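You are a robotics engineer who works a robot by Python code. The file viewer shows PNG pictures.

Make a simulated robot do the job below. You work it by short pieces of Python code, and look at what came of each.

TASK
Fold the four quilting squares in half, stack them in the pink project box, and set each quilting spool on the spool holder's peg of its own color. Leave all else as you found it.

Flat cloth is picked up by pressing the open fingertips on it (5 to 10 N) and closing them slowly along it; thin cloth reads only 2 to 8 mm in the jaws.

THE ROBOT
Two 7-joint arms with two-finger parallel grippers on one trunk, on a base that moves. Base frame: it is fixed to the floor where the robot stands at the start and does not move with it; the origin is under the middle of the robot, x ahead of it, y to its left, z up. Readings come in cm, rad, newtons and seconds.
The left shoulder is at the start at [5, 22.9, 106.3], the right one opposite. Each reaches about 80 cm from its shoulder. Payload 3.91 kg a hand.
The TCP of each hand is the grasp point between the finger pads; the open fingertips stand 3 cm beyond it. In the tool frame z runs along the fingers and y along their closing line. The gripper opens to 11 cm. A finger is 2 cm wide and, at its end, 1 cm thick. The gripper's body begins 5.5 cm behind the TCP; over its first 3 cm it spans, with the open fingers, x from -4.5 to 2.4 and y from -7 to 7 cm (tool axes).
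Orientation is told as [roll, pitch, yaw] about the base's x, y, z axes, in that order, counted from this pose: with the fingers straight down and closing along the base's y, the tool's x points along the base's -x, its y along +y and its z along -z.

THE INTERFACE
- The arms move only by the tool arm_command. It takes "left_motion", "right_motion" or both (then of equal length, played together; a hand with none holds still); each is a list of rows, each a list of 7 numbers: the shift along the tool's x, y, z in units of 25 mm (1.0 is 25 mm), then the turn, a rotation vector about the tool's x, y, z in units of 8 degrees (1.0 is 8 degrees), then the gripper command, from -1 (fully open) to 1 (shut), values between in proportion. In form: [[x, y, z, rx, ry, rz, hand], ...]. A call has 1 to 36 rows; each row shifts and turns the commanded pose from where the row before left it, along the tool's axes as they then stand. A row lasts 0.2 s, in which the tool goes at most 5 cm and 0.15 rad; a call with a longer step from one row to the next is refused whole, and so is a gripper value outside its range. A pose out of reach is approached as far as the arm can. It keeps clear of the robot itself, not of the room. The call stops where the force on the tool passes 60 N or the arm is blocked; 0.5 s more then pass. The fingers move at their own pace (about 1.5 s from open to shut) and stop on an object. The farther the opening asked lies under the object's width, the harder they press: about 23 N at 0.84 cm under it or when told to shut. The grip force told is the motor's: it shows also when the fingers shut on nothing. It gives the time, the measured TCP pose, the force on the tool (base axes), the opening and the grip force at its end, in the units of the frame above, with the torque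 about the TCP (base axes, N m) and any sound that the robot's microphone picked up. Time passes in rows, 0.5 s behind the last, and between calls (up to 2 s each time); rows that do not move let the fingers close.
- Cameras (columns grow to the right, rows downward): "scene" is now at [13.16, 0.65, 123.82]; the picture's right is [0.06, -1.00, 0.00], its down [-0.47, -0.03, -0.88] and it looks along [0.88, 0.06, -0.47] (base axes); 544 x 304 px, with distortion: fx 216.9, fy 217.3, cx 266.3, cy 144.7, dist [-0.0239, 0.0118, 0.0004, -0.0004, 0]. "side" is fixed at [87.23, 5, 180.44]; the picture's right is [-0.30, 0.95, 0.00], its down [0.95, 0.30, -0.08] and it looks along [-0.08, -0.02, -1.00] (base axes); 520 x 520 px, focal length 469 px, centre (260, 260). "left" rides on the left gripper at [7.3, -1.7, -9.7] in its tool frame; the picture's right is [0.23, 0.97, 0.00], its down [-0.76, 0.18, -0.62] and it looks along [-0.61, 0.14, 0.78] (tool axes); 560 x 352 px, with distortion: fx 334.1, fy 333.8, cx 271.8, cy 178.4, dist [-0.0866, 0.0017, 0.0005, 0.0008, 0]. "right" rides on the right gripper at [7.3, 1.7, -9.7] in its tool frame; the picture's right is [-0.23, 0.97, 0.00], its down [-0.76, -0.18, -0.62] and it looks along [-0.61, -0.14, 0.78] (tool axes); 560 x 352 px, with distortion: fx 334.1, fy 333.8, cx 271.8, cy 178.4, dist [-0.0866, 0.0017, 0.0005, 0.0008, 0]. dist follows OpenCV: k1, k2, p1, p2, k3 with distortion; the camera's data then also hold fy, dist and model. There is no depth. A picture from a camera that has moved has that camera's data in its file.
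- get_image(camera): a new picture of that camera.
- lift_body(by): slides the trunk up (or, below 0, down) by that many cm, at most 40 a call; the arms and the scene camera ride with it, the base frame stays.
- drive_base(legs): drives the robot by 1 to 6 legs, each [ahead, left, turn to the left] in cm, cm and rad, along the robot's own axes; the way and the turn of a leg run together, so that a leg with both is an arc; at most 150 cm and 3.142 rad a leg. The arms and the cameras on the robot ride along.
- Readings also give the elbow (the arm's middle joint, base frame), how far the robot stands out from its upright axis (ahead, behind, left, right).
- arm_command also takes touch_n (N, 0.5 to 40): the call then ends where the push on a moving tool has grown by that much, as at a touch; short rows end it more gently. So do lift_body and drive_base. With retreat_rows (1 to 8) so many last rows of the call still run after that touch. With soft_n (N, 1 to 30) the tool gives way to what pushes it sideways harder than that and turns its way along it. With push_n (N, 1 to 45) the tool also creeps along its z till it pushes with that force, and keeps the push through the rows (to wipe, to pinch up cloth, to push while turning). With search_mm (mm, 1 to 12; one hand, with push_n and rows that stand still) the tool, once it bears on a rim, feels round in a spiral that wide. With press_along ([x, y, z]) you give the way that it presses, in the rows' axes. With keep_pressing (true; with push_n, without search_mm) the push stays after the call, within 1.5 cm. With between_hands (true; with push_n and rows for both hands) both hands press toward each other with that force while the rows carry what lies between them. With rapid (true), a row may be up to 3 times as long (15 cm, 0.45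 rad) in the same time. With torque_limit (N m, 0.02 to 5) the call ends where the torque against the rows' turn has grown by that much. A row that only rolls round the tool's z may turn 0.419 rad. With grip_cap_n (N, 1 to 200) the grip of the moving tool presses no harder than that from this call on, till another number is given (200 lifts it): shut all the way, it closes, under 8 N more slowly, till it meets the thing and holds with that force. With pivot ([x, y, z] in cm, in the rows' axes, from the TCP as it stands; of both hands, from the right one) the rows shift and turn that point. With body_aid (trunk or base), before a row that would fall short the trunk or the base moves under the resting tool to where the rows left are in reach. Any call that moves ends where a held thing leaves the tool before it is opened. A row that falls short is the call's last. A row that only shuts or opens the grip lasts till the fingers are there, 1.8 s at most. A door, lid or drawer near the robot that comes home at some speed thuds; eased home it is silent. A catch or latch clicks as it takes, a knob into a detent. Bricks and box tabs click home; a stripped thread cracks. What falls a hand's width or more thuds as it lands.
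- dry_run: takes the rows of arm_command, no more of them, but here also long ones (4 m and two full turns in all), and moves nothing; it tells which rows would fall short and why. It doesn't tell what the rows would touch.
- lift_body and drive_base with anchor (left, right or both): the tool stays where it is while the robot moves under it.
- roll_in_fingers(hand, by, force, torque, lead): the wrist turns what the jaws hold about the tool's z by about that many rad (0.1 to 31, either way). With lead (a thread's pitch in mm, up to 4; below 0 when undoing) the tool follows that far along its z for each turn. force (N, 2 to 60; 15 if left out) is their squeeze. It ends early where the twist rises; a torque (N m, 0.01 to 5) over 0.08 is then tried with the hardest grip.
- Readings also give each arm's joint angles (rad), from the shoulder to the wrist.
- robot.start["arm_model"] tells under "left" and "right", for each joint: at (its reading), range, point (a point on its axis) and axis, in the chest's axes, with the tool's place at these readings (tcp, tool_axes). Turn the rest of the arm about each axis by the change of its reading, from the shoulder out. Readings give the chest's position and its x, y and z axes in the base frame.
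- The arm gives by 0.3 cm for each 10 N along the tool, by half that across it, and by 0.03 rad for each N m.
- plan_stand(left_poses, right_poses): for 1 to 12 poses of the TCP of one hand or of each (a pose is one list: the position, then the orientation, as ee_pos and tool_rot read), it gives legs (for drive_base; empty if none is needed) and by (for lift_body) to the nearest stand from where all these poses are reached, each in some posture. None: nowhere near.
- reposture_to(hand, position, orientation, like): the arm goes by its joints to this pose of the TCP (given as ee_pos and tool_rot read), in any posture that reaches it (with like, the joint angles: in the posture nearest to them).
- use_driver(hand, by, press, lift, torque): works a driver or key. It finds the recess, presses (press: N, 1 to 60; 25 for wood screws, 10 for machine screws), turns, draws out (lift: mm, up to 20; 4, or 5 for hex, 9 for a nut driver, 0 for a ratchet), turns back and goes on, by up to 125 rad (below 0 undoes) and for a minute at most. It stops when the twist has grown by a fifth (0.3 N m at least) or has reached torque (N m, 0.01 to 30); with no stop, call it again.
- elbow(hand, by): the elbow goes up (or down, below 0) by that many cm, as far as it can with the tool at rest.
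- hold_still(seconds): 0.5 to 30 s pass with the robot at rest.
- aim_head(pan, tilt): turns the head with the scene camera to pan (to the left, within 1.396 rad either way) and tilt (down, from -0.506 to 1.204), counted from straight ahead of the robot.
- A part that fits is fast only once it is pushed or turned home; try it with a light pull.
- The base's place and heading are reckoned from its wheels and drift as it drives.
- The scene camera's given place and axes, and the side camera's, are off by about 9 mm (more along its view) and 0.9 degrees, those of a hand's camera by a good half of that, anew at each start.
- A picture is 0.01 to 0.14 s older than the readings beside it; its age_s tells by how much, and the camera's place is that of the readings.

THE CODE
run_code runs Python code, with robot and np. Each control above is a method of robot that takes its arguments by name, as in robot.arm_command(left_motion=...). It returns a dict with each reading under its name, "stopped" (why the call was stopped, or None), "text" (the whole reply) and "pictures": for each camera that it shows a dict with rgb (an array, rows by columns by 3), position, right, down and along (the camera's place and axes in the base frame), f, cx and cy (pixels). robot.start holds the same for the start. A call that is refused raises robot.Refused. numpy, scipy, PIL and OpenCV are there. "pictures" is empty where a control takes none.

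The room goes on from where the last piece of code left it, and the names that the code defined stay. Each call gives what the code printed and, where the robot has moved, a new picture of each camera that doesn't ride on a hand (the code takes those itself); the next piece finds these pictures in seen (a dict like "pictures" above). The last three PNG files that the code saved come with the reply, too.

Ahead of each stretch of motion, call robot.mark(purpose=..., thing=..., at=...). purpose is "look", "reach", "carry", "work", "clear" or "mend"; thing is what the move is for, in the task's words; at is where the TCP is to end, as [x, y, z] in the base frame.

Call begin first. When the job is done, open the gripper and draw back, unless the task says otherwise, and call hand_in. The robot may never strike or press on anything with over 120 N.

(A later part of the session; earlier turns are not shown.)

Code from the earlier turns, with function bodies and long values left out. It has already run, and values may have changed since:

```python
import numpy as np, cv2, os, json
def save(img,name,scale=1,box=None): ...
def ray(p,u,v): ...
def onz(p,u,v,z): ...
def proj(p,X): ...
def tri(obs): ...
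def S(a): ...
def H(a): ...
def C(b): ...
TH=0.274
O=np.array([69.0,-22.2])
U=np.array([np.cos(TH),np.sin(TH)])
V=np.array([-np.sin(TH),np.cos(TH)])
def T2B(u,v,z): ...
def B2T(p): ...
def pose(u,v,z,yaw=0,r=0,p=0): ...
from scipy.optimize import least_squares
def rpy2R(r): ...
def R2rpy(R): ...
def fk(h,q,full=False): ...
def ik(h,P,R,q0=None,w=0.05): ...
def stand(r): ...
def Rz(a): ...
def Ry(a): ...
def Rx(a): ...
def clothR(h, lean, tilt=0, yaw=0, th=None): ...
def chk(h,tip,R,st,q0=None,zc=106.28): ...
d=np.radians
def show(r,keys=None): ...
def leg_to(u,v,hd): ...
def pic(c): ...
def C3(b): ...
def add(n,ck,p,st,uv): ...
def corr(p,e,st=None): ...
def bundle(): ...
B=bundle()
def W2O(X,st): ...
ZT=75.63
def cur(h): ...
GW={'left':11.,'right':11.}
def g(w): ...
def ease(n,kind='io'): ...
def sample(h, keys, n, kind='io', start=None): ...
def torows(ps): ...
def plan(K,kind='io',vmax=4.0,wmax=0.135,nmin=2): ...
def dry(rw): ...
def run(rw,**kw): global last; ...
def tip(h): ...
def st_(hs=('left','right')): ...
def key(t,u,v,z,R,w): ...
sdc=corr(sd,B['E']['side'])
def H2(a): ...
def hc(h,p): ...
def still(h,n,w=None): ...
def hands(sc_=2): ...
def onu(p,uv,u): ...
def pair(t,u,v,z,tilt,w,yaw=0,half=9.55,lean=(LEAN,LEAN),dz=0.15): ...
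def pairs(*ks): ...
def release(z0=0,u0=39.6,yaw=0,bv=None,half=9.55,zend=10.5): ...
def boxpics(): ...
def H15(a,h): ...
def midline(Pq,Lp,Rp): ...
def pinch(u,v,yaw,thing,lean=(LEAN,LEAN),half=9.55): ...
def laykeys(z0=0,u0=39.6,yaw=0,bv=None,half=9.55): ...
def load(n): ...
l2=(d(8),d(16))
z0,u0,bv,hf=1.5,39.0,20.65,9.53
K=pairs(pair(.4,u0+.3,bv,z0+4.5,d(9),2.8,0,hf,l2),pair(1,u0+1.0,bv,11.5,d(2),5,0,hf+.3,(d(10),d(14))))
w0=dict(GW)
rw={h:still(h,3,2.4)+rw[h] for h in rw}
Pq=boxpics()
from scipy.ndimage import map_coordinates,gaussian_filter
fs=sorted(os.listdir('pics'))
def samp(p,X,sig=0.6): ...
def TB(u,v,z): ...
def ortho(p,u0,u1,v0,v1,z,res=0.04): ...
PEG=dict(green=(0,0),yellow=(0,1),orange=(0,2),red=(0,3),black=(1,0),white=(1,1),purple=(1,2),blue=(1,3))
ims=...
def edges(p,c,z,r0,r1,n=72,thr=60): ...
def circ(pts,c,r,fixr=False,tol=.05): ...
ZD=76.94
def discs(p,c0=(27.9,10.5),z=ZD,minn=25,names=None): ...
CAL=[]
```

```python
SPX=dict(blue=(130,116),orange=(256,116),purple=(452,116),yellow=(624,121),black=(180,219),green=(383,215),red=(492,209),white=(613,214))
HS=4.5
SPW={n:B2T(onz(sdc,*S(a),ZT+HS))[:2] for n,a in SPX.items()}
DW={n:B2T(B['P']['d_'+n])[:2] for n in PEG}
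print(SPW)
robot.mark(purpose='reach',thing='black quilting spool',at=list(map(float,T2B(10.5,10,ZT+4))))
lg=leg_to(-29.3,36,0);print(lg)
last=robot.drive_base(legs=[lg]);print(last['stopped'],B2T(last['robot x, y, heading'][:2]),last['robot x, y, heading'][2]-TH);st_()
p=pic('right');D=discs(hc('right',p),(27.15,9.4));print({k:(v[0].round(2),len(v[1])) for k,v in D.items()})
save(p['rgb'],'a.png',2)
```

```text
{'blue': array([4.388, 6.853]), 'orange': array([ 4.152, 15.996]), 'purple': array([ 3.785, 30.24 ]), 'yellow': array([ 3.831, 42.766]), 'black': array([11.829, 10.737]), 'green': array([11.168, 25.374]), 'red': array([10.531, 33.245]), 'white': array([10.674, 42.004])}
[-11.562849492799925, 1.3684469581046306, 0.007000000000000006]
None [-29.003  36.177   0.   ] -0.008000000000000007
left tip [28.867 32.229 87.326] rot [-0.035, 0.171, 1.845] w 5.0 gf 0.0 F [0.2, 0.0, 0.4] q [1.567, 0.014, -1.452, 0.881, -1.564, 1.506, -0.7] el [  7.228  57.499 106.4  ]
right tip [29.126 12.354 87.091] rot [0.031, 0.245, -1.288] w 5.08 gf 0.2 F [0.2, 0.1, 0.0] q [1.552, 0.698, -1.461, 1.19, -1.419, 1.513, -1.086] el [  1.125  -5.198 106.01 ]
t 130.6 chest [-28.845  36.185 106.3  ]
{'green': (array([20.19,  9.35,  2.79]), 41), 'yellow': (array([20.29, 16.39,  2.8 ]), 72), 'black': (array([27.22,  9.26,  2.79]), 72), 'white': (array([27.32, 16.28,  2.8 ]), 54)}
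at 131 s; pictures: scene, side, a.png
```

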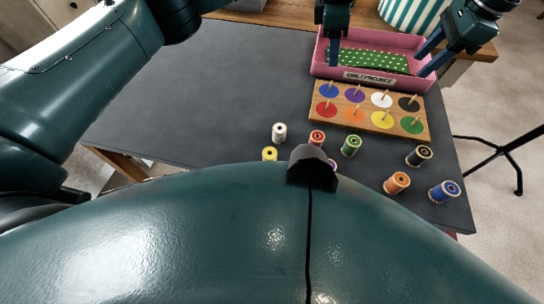

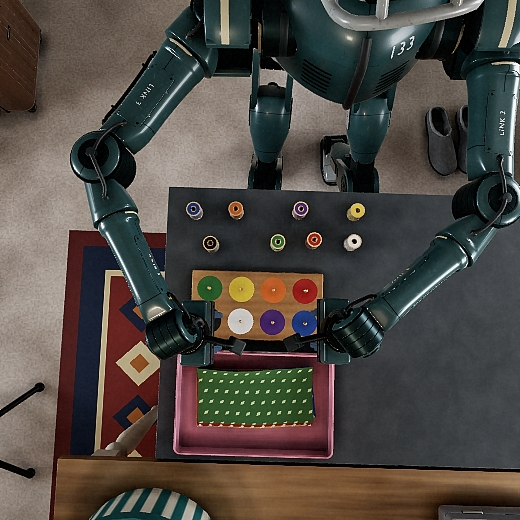

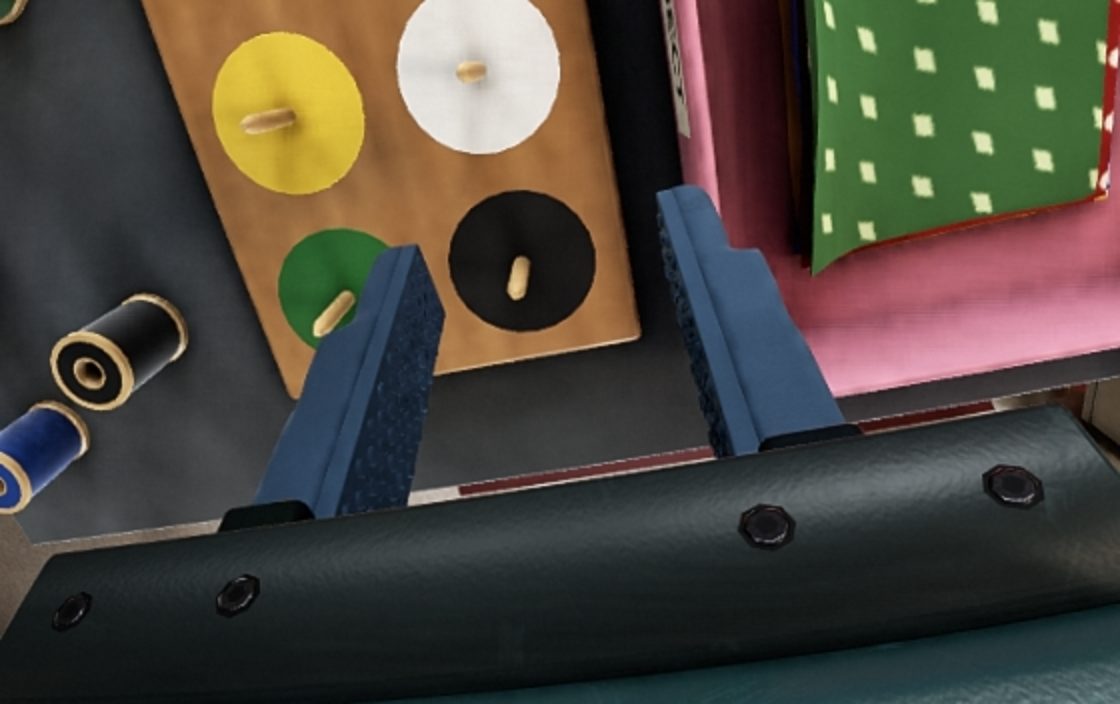

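```python
def rigid(A,Bm):
    a=A.mean(0);b=Bm.mean(0);Hh=(A-a).T@(Bm-b);t=np.arctan2(Hh[0,1]-Hh[1,0],Hh[0,0]+Hh[1,1]);M=Rz(t)[:2,:2]
    return (lambda x:(np.array(x)-a)@M.T+b),t
ns=list(D);fR,tR=rigid(np.array([DW[n] for n in ns]),np.array([D[n][0][:2] for n in ns]));print(tR)
SP={n:fR(x) for n,x in SPW.items()};PG={n:fR(x) for n,x in DW.items()}
print(SP,PG)
pr=hc('right',p);p194=hc('right',load('194_right'))
X,e=tri([(pr,*H2((813,274))),(p194,*H15((1216,218),'right'))]);print('green near right corner',B2T(X),X[2]-ZT,e)
X,e=tri([(pr,*H2((1096,192))),(p194,*H15((1448,149),'right'))]);print('green far right corner',B2T(X),X[2]-ZT,e)
for z in(4,4.5,5): print(z,B2T(onz(pr,*H2((89,372)),ZT+z)))
sc2=corr(pic('scene'),B['E']['scene'])
save(sc2['rgb'],'a.png',10,(305,15,435,90))
save(p['rgb'],'b.png',5,(340,0,560,170))
```

```text
-0.011307018220424353
{'blue': array([3.003, 5.733]), 'orange': array([ 2.871, 14.878]), 'purple': array([ 2.664, 29.126]), 'yellow': array([ 2.852, 41.65 ]), 'black': array([10.487,  9.533]), 'green': array([ 9.992, 24.176]), 'red': array([ 9.444, 32.054]), 'white': array([ 9.686, 40.811])} {'green': array([20.204,  9.352]), 'yellow': array([20.283, 16.386]), 'orange': array([20.371, 23.383]), 'red': array([20.489, 30.473]), 'black': array([27.195,  9.248]), 'white': array([27.337, 16.296]), 'purple': array([27.444, 23.3  ]), 'blue': array([27.549, 30.356])}
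green near right corner [37.456  7.314 78.709] 3.079301130462156 [0.026141742613041467, 0.026141742613044427]
green far right corner [49.061  7.811 76.91 ] 1.2797331465324788 [0.06751769467961588, 0.06751769467961502]
4 [10.136  9.433 79.63 ]
4.5 [10.601  9.586 80.13 ]
5 [11.066  9.739 80.63 ]
at 131 s; pictures: a.png, b.png
```

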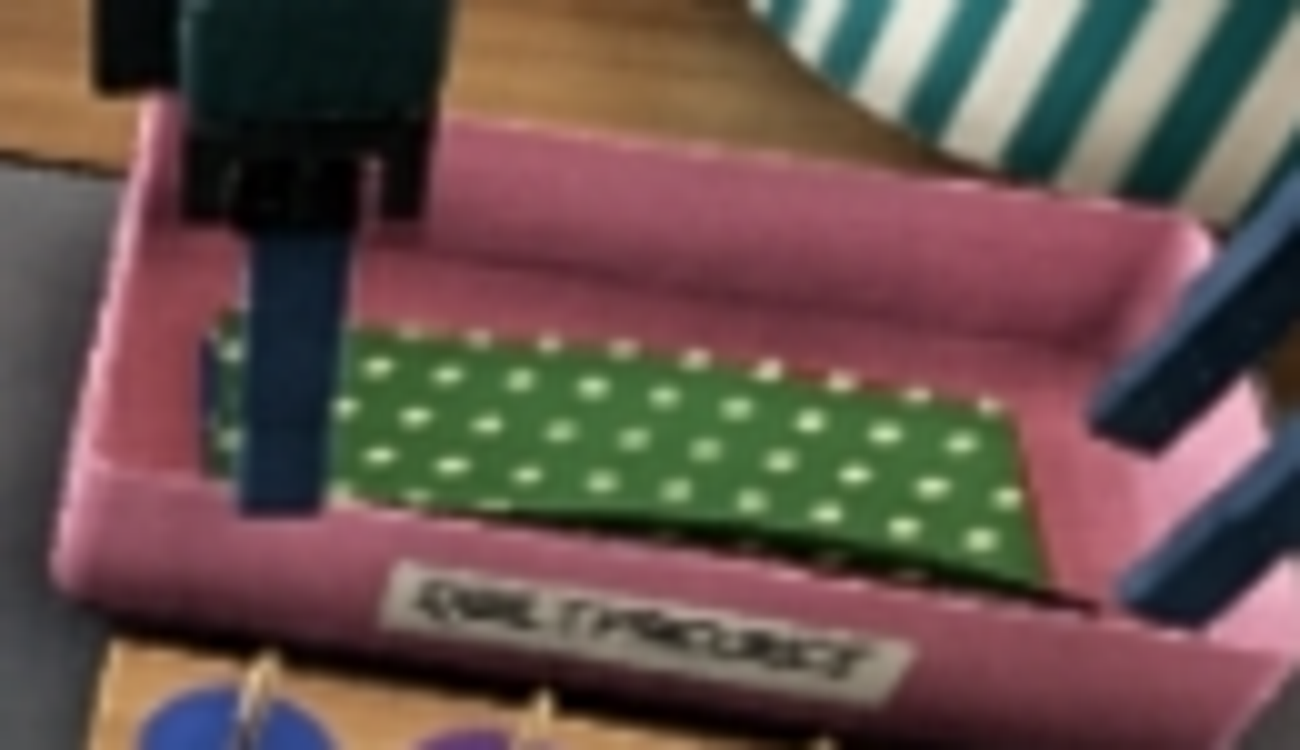

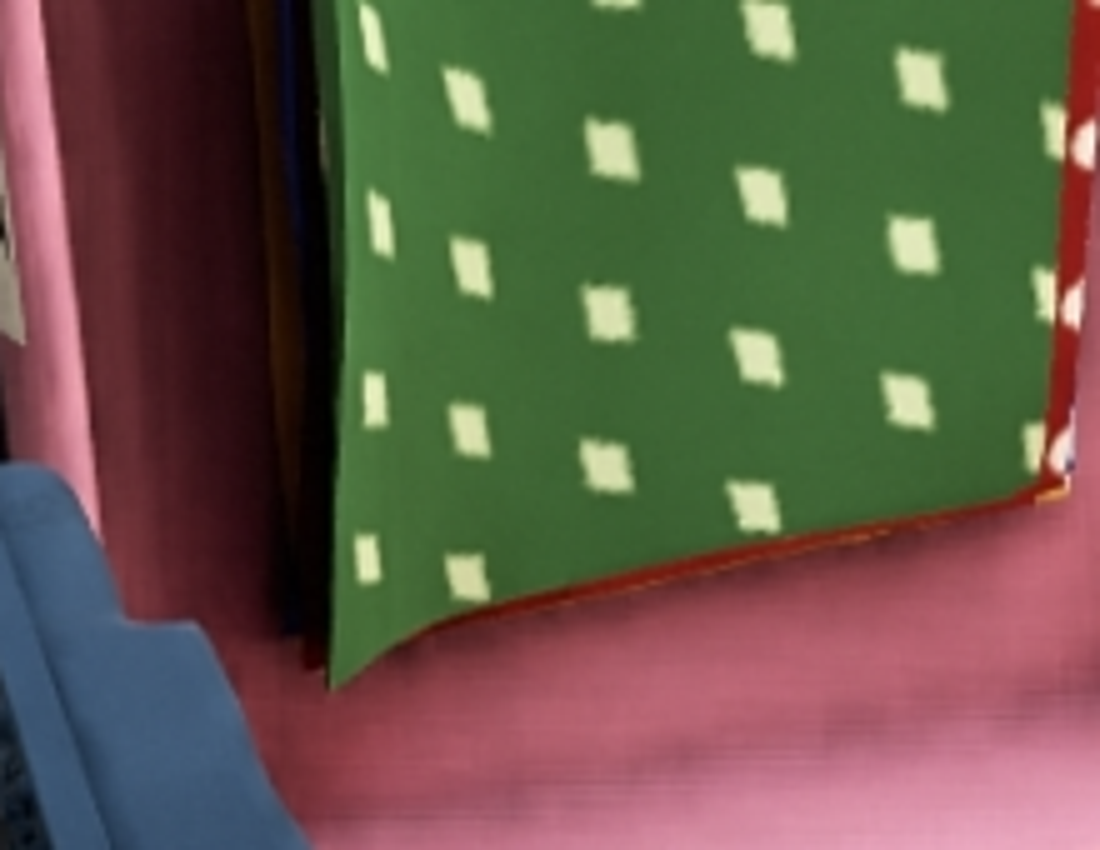

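```python
RS=clothR('right',0);RP=clothR('left',d(8),0,-0.25)
WO=5.0
su,sv=SP['black']
K={'right':[key(.75,su+1.2,sv+.2,ZT+9.5,RS,WO),key(1,su,sv,ZT+6.3,RS,WO)],
   'left':[key(1,5,72,ZT+16,RP,5)]}
rw,ps=plan(K,vmax=4.9);print(len(rw['left']));r=dry(rw)
if 'every row' in r['text']:
    robot.mark(purpose='reach',thing='black quilting spool',at=list(map(float,T2B(su,sv,ZT+4))))
    run(rw);st_()
    pA=hc('right',pic('right'))
    save(pA['rgb'],'a.png',2.5);save(ortho(pA,su-3,su+3,sv-3,sv+3,ZT+HS,.01),'b.png')
```

```text
13
every row is in reach
left tip [ 4.99  71.886 91.569] rot [0.003, 0.139, 1.599] w 5.0 gf 0.0 F [0.2, 0.0, 0.5] q [1.501, 1.491, -1.251, 2.08, -1.318, 1.742, -1.189] el [-19.328  89.779 106.59 ]
right tip [10.404  9.52  81.99 ] rot [0.0, 0.0, -1.295] w 5.08 gf 0.0 F [0.5, 0.1, 0.2] q [1.517, 1.117, -1.587, 2.07, -1.621, 1.527, -0.62] el [ -8.517 -13.707 105.4  ]
t 134.4 chest [-28.874  36.193 106.31 ]
at 134 s; pictures: scene, side, a.png, b.png
```

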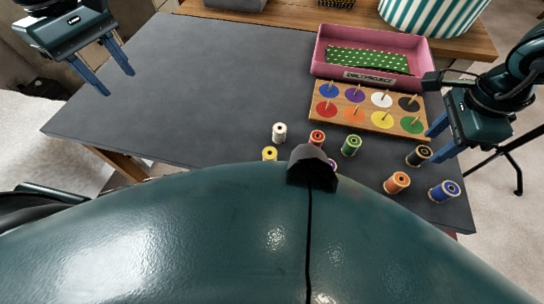

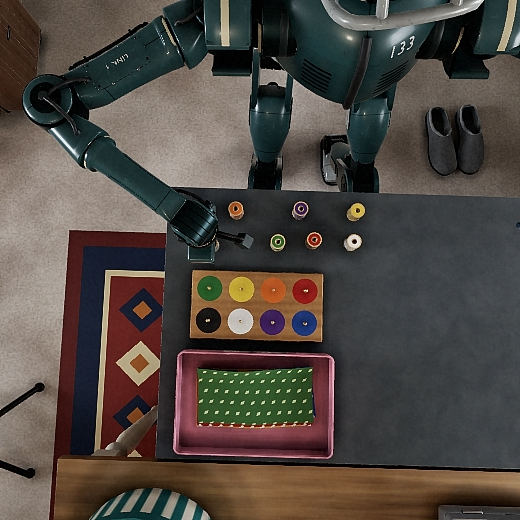

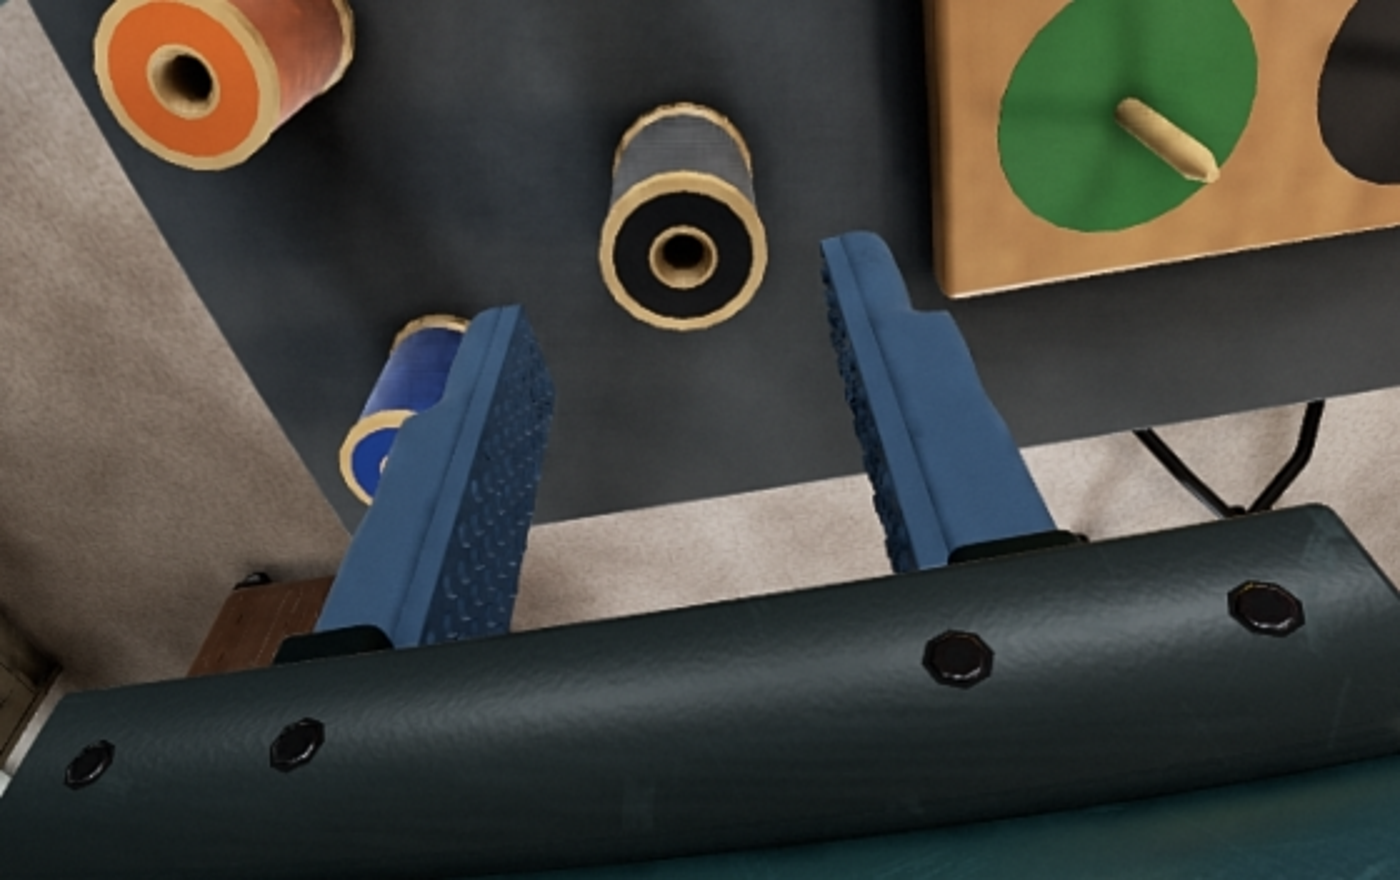

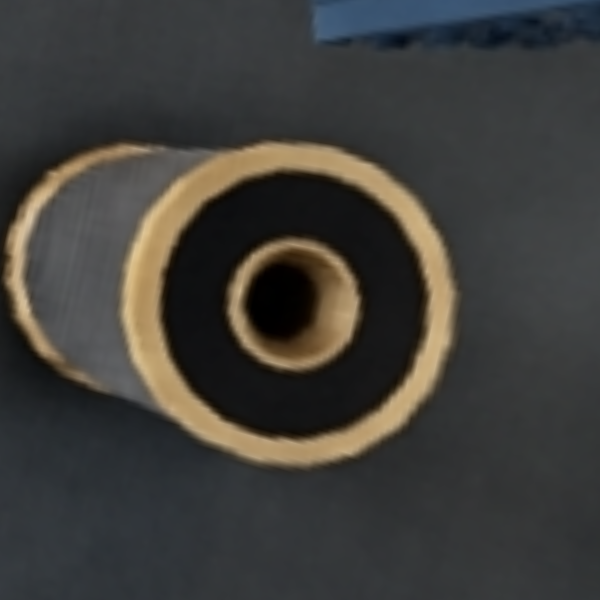

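```python
def spool(p,c,z,rng=.8):
    a=np.arange(48)*2*np.pi/48;ca,sa=np.cos(a),np.sin(a)
    gs=np.arange(-rng,rng+.01,.04);du,dv=np.meshgrid(gs,gs,indexing='ij')
    cu=c[0]+du.ravel()[:,None];cv_=c[1]+dv.ravel()[:,None];sc_=0
    for r0 in(1.33,.66):
        c1,_=samp(p,TB(cu+ca*(r0-.07),cv_+sa*(r0-.07),z).reshape(-1,3));c2,_=samp(p,TB(cu+ca*(r0+.07),cv_+sa*(r0+.07),z).reshape(-1,3))
        df=(c1-c2).reshape(-1,48,3);sc_=sc_+np.linalg.norm(df.mean(1),axis=1)*(1 if r0>1 else .6)
    i=sc_.argmax();x=np.array([cu[i,0],cv_[i,0]])
    for _ in range(2):
        e=edges(p,x[:2],z,1.2,1.47,thr=40);x,inl=circ(e,x[:2],1.33,tol=.04)
    return x,int(inl.sum())
xs,ni=spool(pA,SP['black'],ZT+HS);print(xs,ni)
print(spool(pr,SP['black'],ZT+HS),spool(pA,SP['orange'],ZT+HS))
print({k:v[0] for k,v in discs(pA,PG['black'],names=['green']).items()})
ZG=ZT+1.3
rw,ps=plan({'right':[key(.35,xs[0],xs[1],ZT+4.8,RS,WO),key(1,xs[0],xs[1],ZG,RS,WO)]},vmax=1.8);print(len(rw['right']))
run(rw)
r=run({'right':still('right',1,0)},grip_cap_n=12);st_(['right'])
pB=hc('right',pic('right'));xg,ni=spool(pB,xs[:2],ZT+HS);print(xg,ni)
save(pB['rgb'],'a.png',2.5);save(ortho(pB,su-3,su+3,sv-3,sv+3,ZT+HS,.01),'b.png')
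```

```text
[10.445  9.597  1.342] 72
(array([10.569,  9.543,  1.326]), 72) (array([ 2.695, 14.955,  1.354]), 62)
{'green': array([20.162,  9.472,  2.806])}
4
right tip [10.454  9.602 76.84 ] rot [-0.002, -0.002, -1.3] w 3.15 gf 10.9 F [0.2, 0.1, 0.2] q [1.41, 1.096, -1.634, 2.039, -1.73, 1.422, -0.613] el [ -8.216 -13.376 103.61 ]
t 137.0 chest [-28.874  36.193 106.31 ]
[10.358  9.536  1.348] 72
at 137 s; pictures: scene, side, a.png, b.png
```

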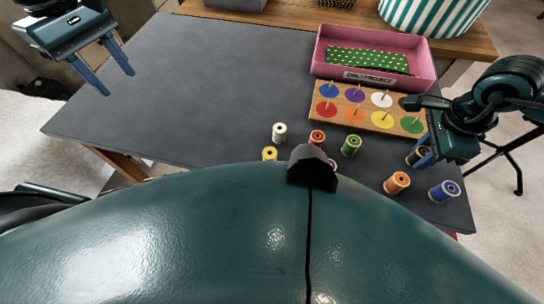

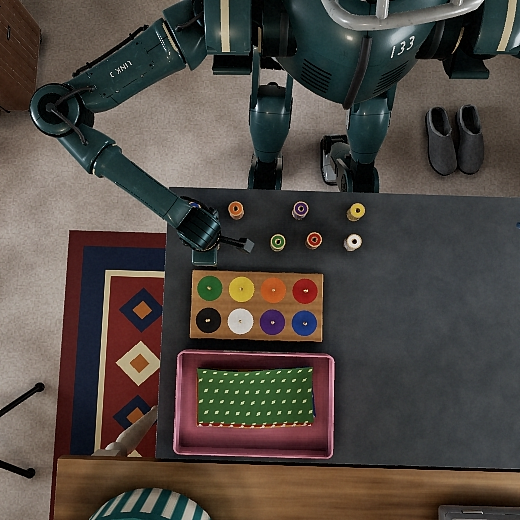

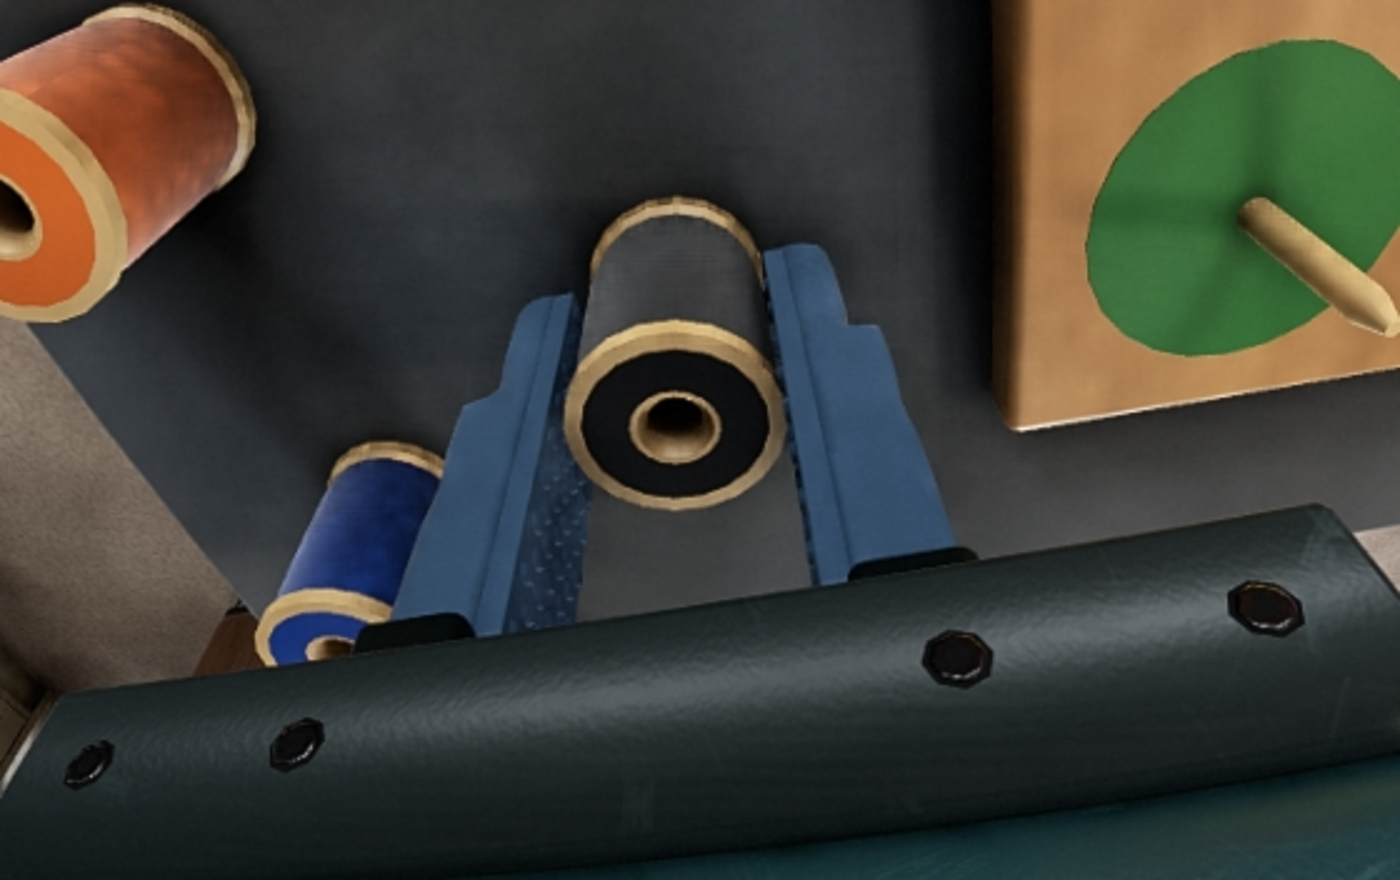

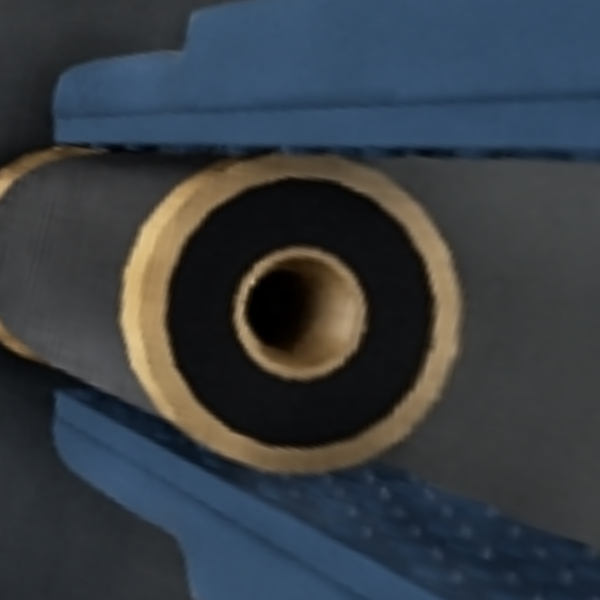

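```python
def arc(a,b,z0,ztop,z1,w,rise=None):
    # up, over and down between two table points, for the right hand's fingertips
    a=np.array(a[:2]);b=np.array(b[:2]);L=np.linalg.norm(b-a);e=(b-a)/L;pts=[]
    if ztop-z0>2.5: pts.append((*(a+e*.35),ztop-2.3))
    pts.append((*(a+e*min(4,L*.35)),ztop-.2)); pts.append((*(b-e*min(3,L*.3)),ztop)); pts.append((*b,z1))
    P=np.array([(*a,z0)]+pts);dl=np.linalg.norm(np.diff(P,axis=0),axis=1)**.75;t=np.cumsum(dl)/dl.sum();t[-1]=1
    return [key(t_,*p_,RS,w) for t_,p_ in zip(t,pts)]
def board(p):
    D=discs(p,PG['black'],minn=22)
    off={n:D[n][0][:2]-PG[n] for n in D}
    return D,off
def carry(n):
    global ZGa,INH
    t0=B2T(tip('right'));ZGa=t0[2]
    tgt=PG[n]-INH
    rw,ps=plan({'right':arc(t0,tgt,t0[2],84.6,83.0,0)},vmax=4.2)
    robot.mark(purpose='carry',thing=n+' quilting spool',at=list(map(float,T2B(*tgt,ZGa+1.31+3))))
    run(rw);st_(['right']);print('rows',len(rw['right']))
    p=hc('right',pic('right'));t=B2T(tip('right'))
    xs,ni=spool(p,t[:2]+INH,ZT+HS+t[2]-ZGa,.4);D,off=board(p)
    print('spool',xs,ni,'in hand',xs[:2]-t[:2]);print({k:(off[k].round(2),D[k][0][2].round(2),len(D[k][1])) for k in D})
    ws={k:len(D[k][1])/(1+np.linalg.norm(PG[k]-PG[n])/7)**2 for k in D}
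    o=sum(off[k]*ws[k] for k in D)/sum(ws.values()) if D else np.zeros(2)
    err=PG[n]+o-xs[:2];print('peg - spool',err)
    im=p['rgb'].copy()
    for k in D:
        for q in D[k][1]: im[int(round(q[1])),int(round(q[0]))]=(255,0,255)
    save(im,'a.png',2)
    return err,ni,D
INH=xg[:2]-B2T(tip('right'))[:2]
err,ni,D=carry('black')
```

```text
right tip [27.272  9.367 83.06 ] rot [0.003, -0.002, -1.291] w 3.15 gf 11.3 F [0.3, 0.1, -0.1] q [1.536, 0.705, -1.555, 1.285, -1.597, 1.555, -0.998] el [  0.989  -5.389 105.5  ]
t 139.1 chest [-28.864  36.19  106.34 ]
rows 9
spool [27.151  9.29   1.347] 72 in hand [-0.121 -0.077]
{'green': (array([-0.08, -0.04]), np.float64(2.8), 71), 'black': (array([-0.02, -0.03]), np.float64(2.8), 51)}
peg - spool [ 0.006 -0.078]
at 139 s; pictures: scene, side, a.png
```

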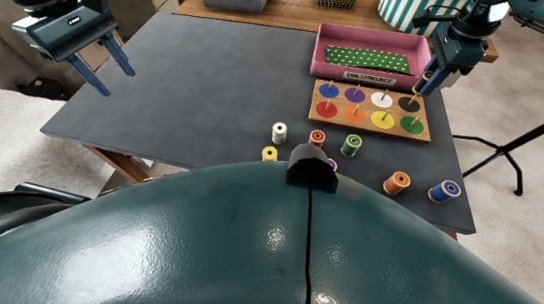

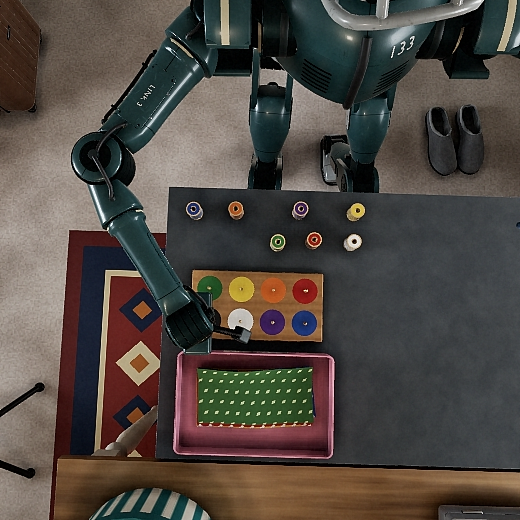

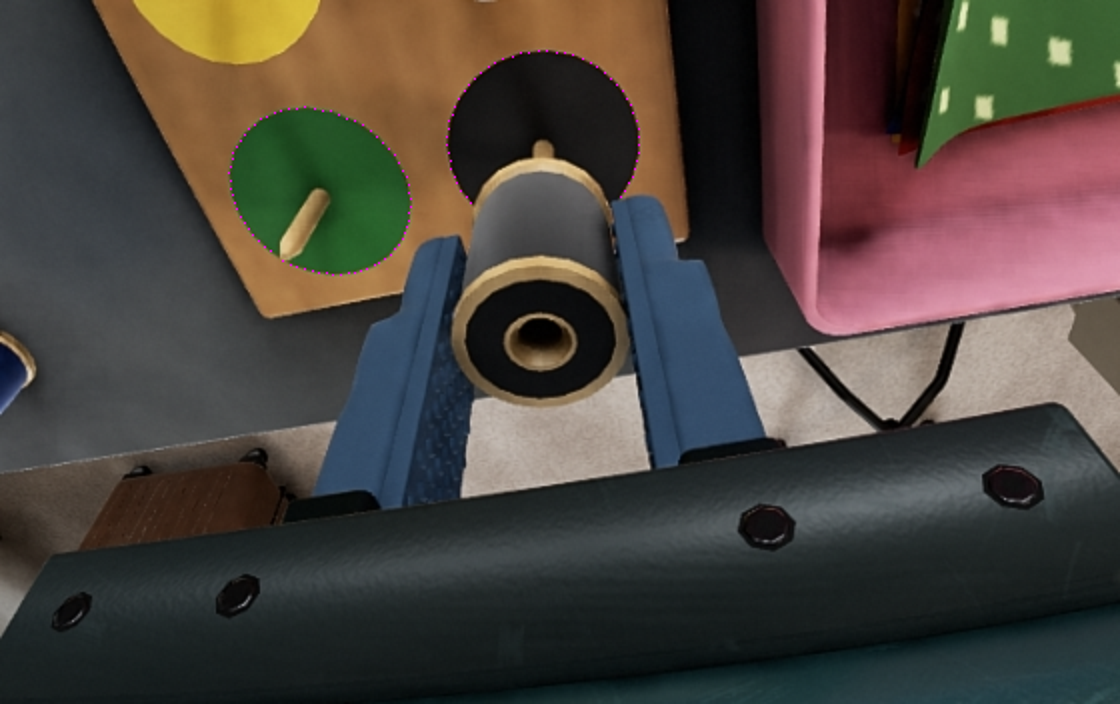

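```python
def seat(err):
    t=B2T(tip('right'));x=t[:2]+err;zs=ZGa+1.31
    K={'right':[key(.2,*x,t[2]-1.0,RS,0),key(1,*x,zs-.4,RS,0)]}
    rw,ps=plan(K,kind='lin',vmax=.7)
    r=run(rw,touch_n=3);st_(['right']);t=B2T(tip('right'));print('above expected seat',t[2]-zs,[l for l in r['text'].split('\n') if 'sound' in l or 'heard' in l])
    return t[2]-zs
dz=seat(err)
p=hc('right',pic('right'));save(p['rgb'],'a.png',2)
```

```text
STOPPED stopped in row 9 (right hand): the force on the tool changed by as much as was asked; the commanded pose now lies on the row's line, as far along as the tool got
right tip [27.364  9.265 78.19 ] rot [0.004, 0.007, -1.3] w 3.15 gf 10.8 F [0.3, 0.0, 0.2] q [1.452, 0.695, -1.571, 1.255, -1.63, 1.463, -1.007] el [  0.95   -5.045 103.28 ]
t 141.9 chest [-28.874  36.193 106.33 ]
above expected seat 0.04008549909588055 []
at 142 s; pictures: scene, side, a.png
```

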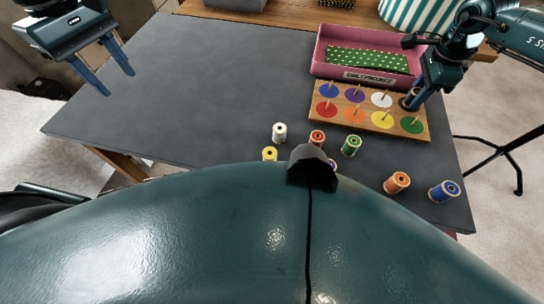

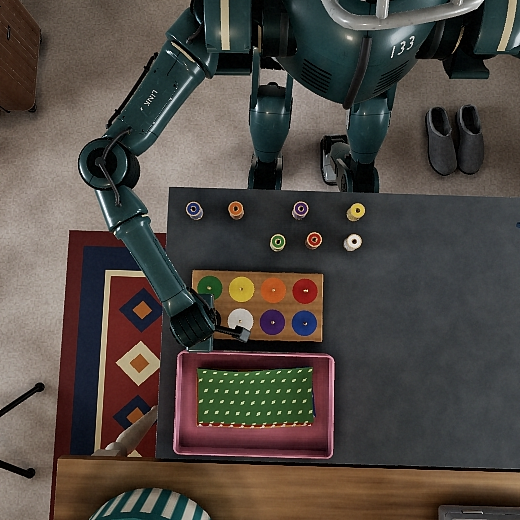

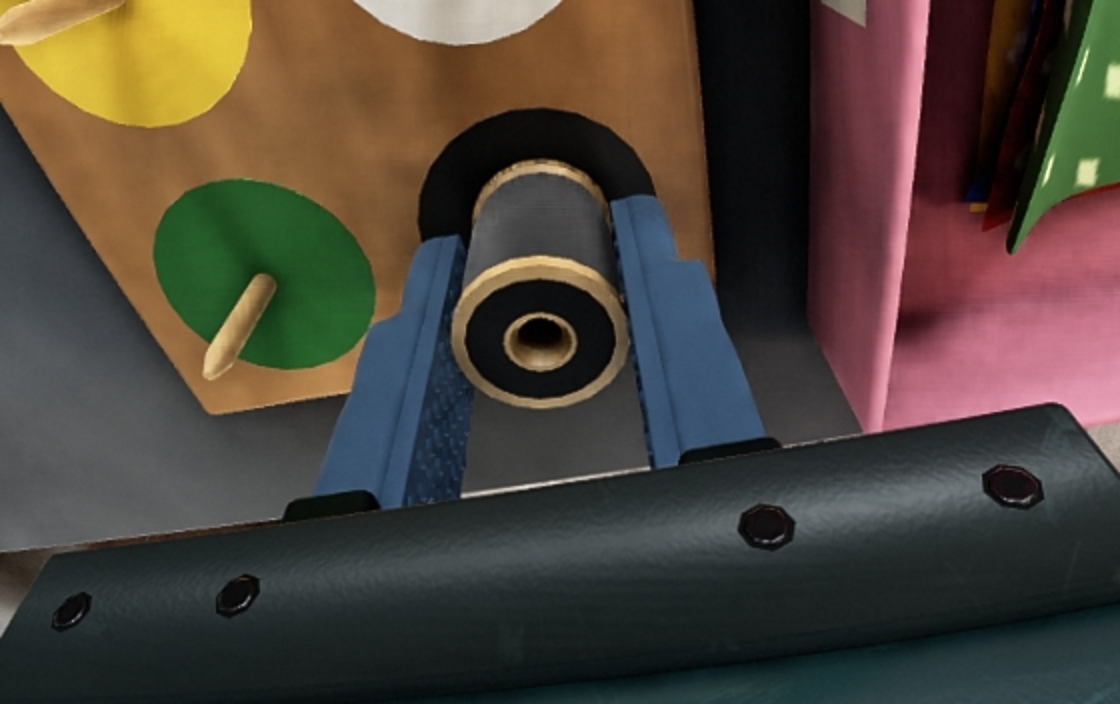

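```python
def fetch(n,prev):
    global INH
    t0=B2T(tip('right'))
    GW['right']=WO
    rw,ps=plan({'right':arc(t0,SP[n],t0[2],84.2,ZT+6.3,WO)},vmax=4.5)
    rows=still('right',2,WO)+rw['right']
    k=2+next(i for i,p_ in enumerate(ps['right']) if p_[0][2]-3>82.5)
    robot.mark(purpose='reach',thing=n+' quilting spool',at=list(map(float,T2B(*SP[n],ZG+3))))
    run({'right':rows})
    if last['stopped']: return False
    p=hc('right',pic('right'));xs,ni=spool(p,SP[n],ZT+HS);print('hover',B2T(tip('right')),'spool',xs,ni,'off',xs[:2]-SP[n])
    save(p['rgb'],'b.png',1.5)
    if ni<35 or abs(xs[2]-1.34)>.06: print('unsure');return False
    x=xs[:2]+np.array([.09,.03])
    rw,ps=plan({'right':[key(.35,*x,ZT+4.8,RS,WO),key(1,*x,ZG,RS,WO)]},vmax=1.8);run(rw)
    run({'right':still('right',1,0)},grip_cap_n=12);st_(['right'])
    p=hc('right',pic('right'));xg,ni=spool(p,xs[:2],ZT+HS,.5);INH=xg[:2]-B2T(tip('right'))[:2];print('in hand',INH,xg[2],ni)
    return 2.9<last['right_width']<3.4 and ni>=35 and np.linalg.norm(INH)<.45
if fetch('blue','black'): err,ni,D=carry('blue')
```

```text
hover [ 2.935  5.792 82.1  ] spool [2.973 5.79  1.344] 72 off [-0.03   0.058]
right tip [ 3.115  5.813 76.89 ] rot [0.004, -0.005, -1.3] w 3.15 gf 11.3 F [0.2, 0.0, 0.4] q [1.375, 1.367, -1.651, 2.288, -1.787, 1.396, -0.627] el [-15.917 -16.717 104.6  ]
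t 147.9 chest [-28.871  36.203 106.38 ]
in hand [-0.138 -0.103] 1.3525318404937836 72
right tip [27.624 30.516 82.94 ] rot [-0.004, 0.002, -1.295] w 3.15 gf 10.8 F [0.3, -0.1, 0.3] q [1.527, 0.204, -1.543, 1.075, -1.613, 1.569, -0.705] el [  6.848   8.878 105.1  ]
t 151.8 chest [-28.871  36.203 106.42 ]
rows 18
spool [27.538 30.385  1.353] 72 in hand [-0.086 -0.131]
{'orange': (array([ 0.03, -0.17]), np.float64(2.84), 27), 'red': (array([-0.01, -0.16]), np.float64(2.8), 69), 'white': (array([ 0.01, -0.12]), np.float64(2.77), 27), 'purple': (array([-1.21,  0.26]), np.float64(2.9), 35), 'blue': (array([-0.  , -0.15]), np.float64(2.81), 51)}
peg - spool [-0.117 -0.137]
at 152 s; pictures: scene, side, b.png, a.png
```

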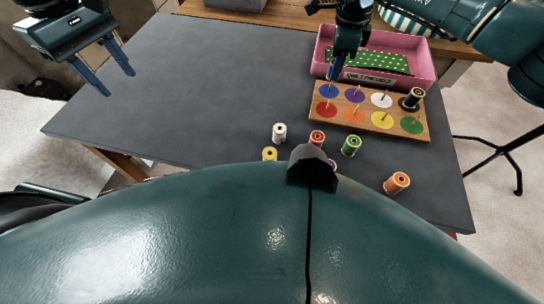

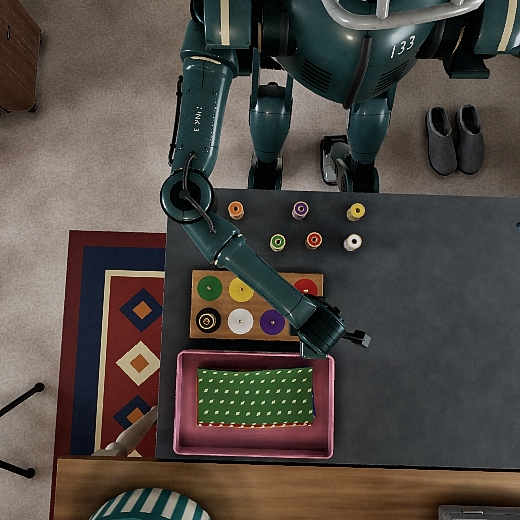

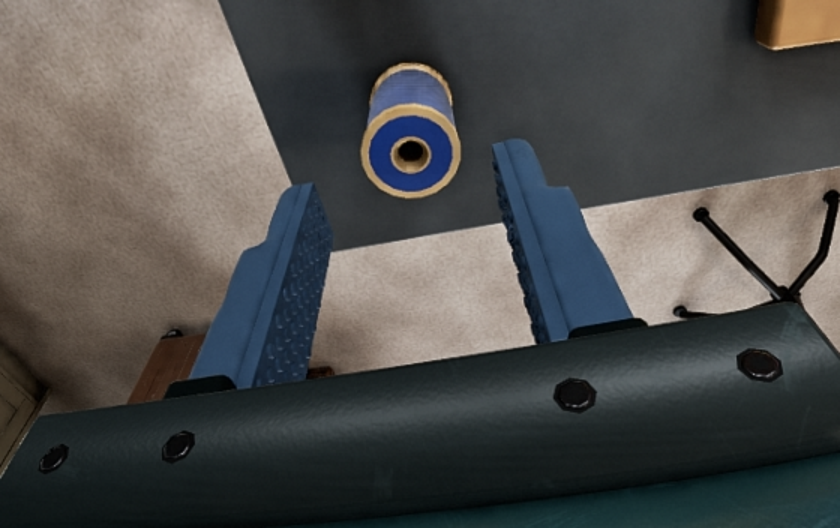

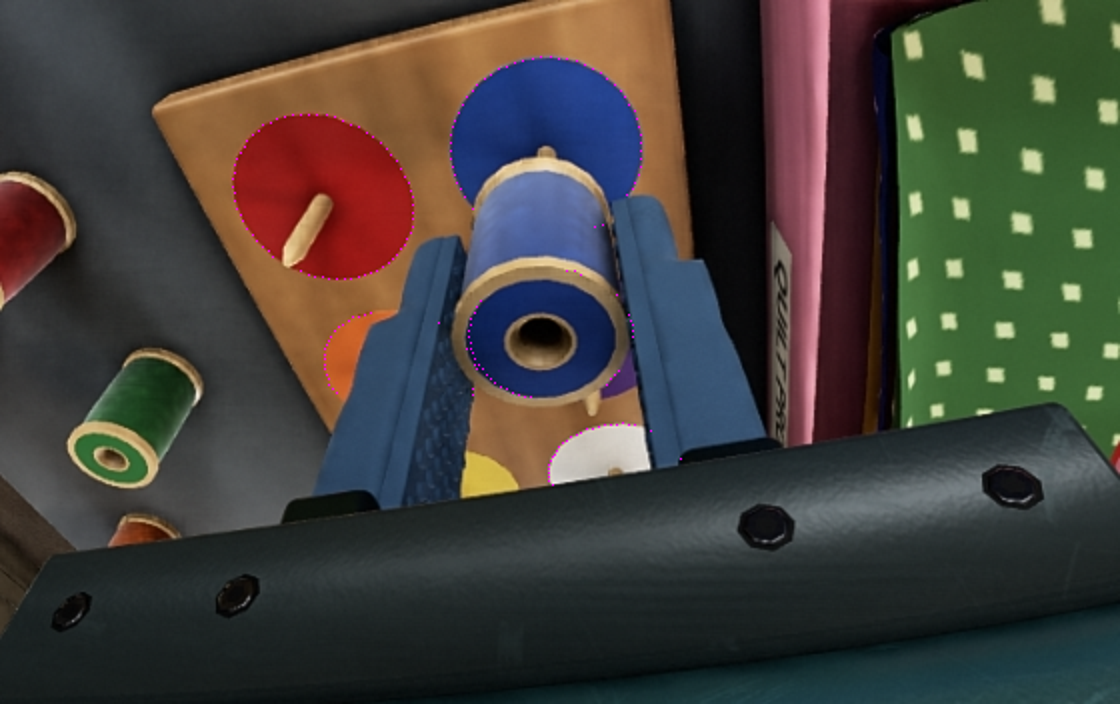

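```python
def board(p):
    D=discs(p,PG['black'],minn=22)
    D={n:v for n,v in D.items() if np.linalg.norm(v[0][:2]-PG[n])<.5 and abs(v[0][2]-2.8)<.06}
    return D,{n:D[n][0][:2]-PG[n] for n in D}
dz=seat(np.array([0.006,-0.18]))
if abs(dz)<.3 and fetch('purple','blue'): err,ni,D=carry('purple')
```

```text
STOPPED stopped in row 8 (right hand): the force on the tool changed by as much as was asked; the commanded pose now lies on the row's line, as far along as the tool got
right tip [27.639 30.307 78.23 ] rot [0.005, -0.003, -1.293] w 3.15 gf 11.2 F [0.6, 0.0, 0.6] q [1.456, 0.202, -1.58, 1.066, -1.662, 1.489, -0.709] el [  6.658   8.942 102.89 ]
t 154.6 chest [-28.871  36.203 106.42 ]
above expected seat 0.029989500153121185 []
hover [ 2.706 29.183 81.97 ] spool [ 2.517 29.142  1.348] 72 off [-0.147  0.016]
right tip [ 2.567 29.155 76.93 ] rot [-0.004, -0.005, -1.293] w 3.04 gf 11.6 F [0.2, 0.1, 0.3] q [1.396, 0.529, -1.669, 2.176, -1.799, 1.51, 0.086] el [  3.325  -0.737 101.4  ]
t 160.6 chest [-28.871  36.203 106.41 ]
in hand [-0.091 -0.091] 1.3553603357325863 72
right tip [27.571 23.411 83.12 ] rot [0.004, 0.005, -1.292] w 3.04 gf 11.4 F [0.4, -0.1, 0.1] q [1.515, 0.401, -1.518, 1.215, -1.628, 1.576, -0.766] el [  5.287   2.991 104.9  ]
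t 163.7 chest [-28.862  36.2   106.41 ]
rows 14
spool [27.454 23.309  1.348] 72 in hand [-0.117 -0.102]
{'yellow': (array([ 0.02, -0.13]), np.float64(2.85), 34), 'orange': (array([-0.01, -0.05]), np.float64(2.81), 70), 'black': (array([ 0.03, -0.1 ]), np.float64(2.81), 28), 'purple': (array([-0.03, -0.06]), np.float64(2.81), 50)}
peg - spool [-0.026 -0.076]
at 164 s; pictures: scene, side, b.png, a.png
```

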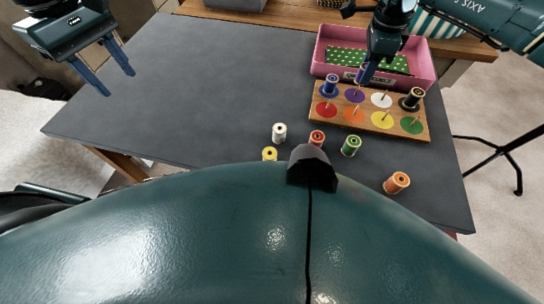

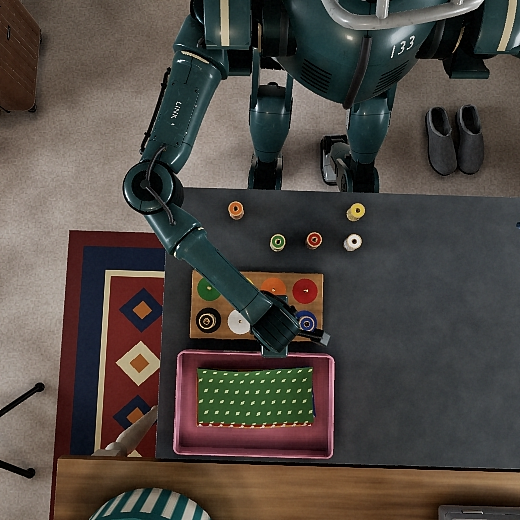

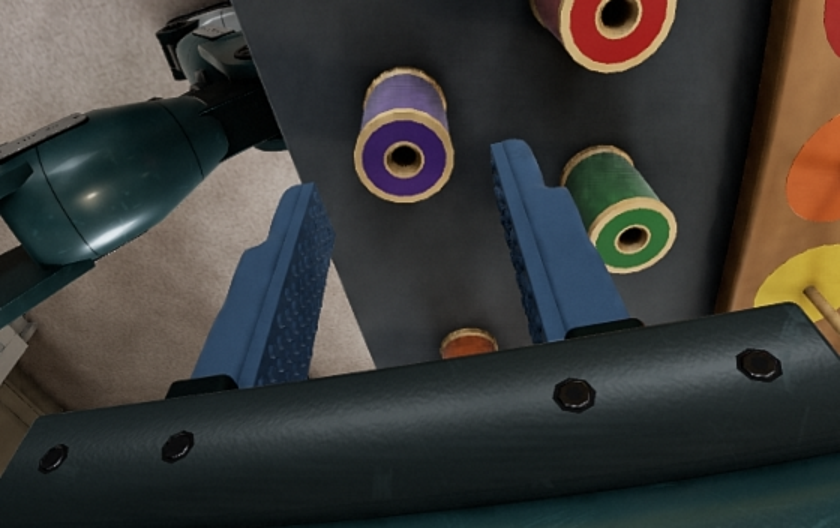

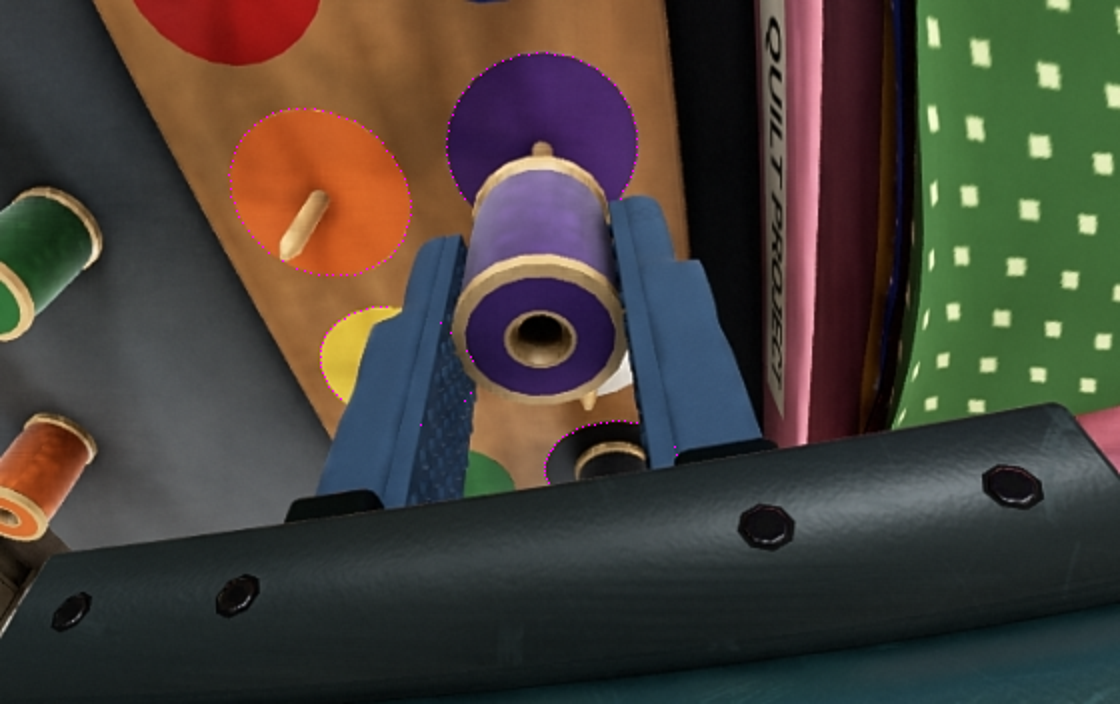

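```python
dz=seat(err)
if abs(dz)<.3 and fetch('white','purple'): err,ni,D=carry('white')
```

```text
STOPPED stopped in row 8 (right hand): the force on the tool changed by as much as was asked; the commanded pose now lies on the row's line, as far along as the tool got
right tip [27.5   23.342 78.25 ] rot [0.005, -0.004, -1.3] w 3.04 gf 11.0 F [0.5, 0.0, 0.7] q [1.442, 0.393, -1.553, 1.199, -1.677, 1.496, -0.761] el [  5.232   3.204 102.6  ]
t 166.6 chest [-28.871  36.203 106.41 ]
above expected seat 0.009999999999990905 []
hover [ 9.73  40.814 82.08 ] spool [ 9.631 40.713  1.35 ] 72 off [-0.055 -0.097]
right tip [ 9.698 40.728 76.89 ] rot [-0.002, -0.002, -1.295] w 3.11 gf 11.0 F [0.3, 0.1, 0.3] q [1.401, 0.138, -1.625, 1.662, -1.744, 1.511, -0.042] el [  6.621  10.916 101.11 ]
t 172.6 chest [-28.871  36.203 106.41 ]
in hand [-0.074 -0.097] 1.355959541854149 72
right tip [27.428 16.374 83.05 ] rot [0.004, -0.003, -1.295] w 3.11 gf 11.2 F [0.4, 0.3, 0.1] q [1.504, 0.562, -1.504, 1.274, -1.637, 1.585, -0.864] el [  3.296  -1.539 104.72 ]
t 176.2 chest [-28.871  36.203 106.41 ]
rows 16
spool [27.331 16.295  1.354] 72 in hand [-0.097 -0.079]
{'green': (array([-0.04, -0.12]), np.float64(2.85), 34), 'yellow': (array([-0.07, -0.07]), np.float64(2.81), 71), 'white': (array([-0.06, -0.07]), np.float64(2.82), 55)}
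peg - spool [-0.053 -0.07 ]
at 176 s; pictures: scene, side, b.png, a.png
```

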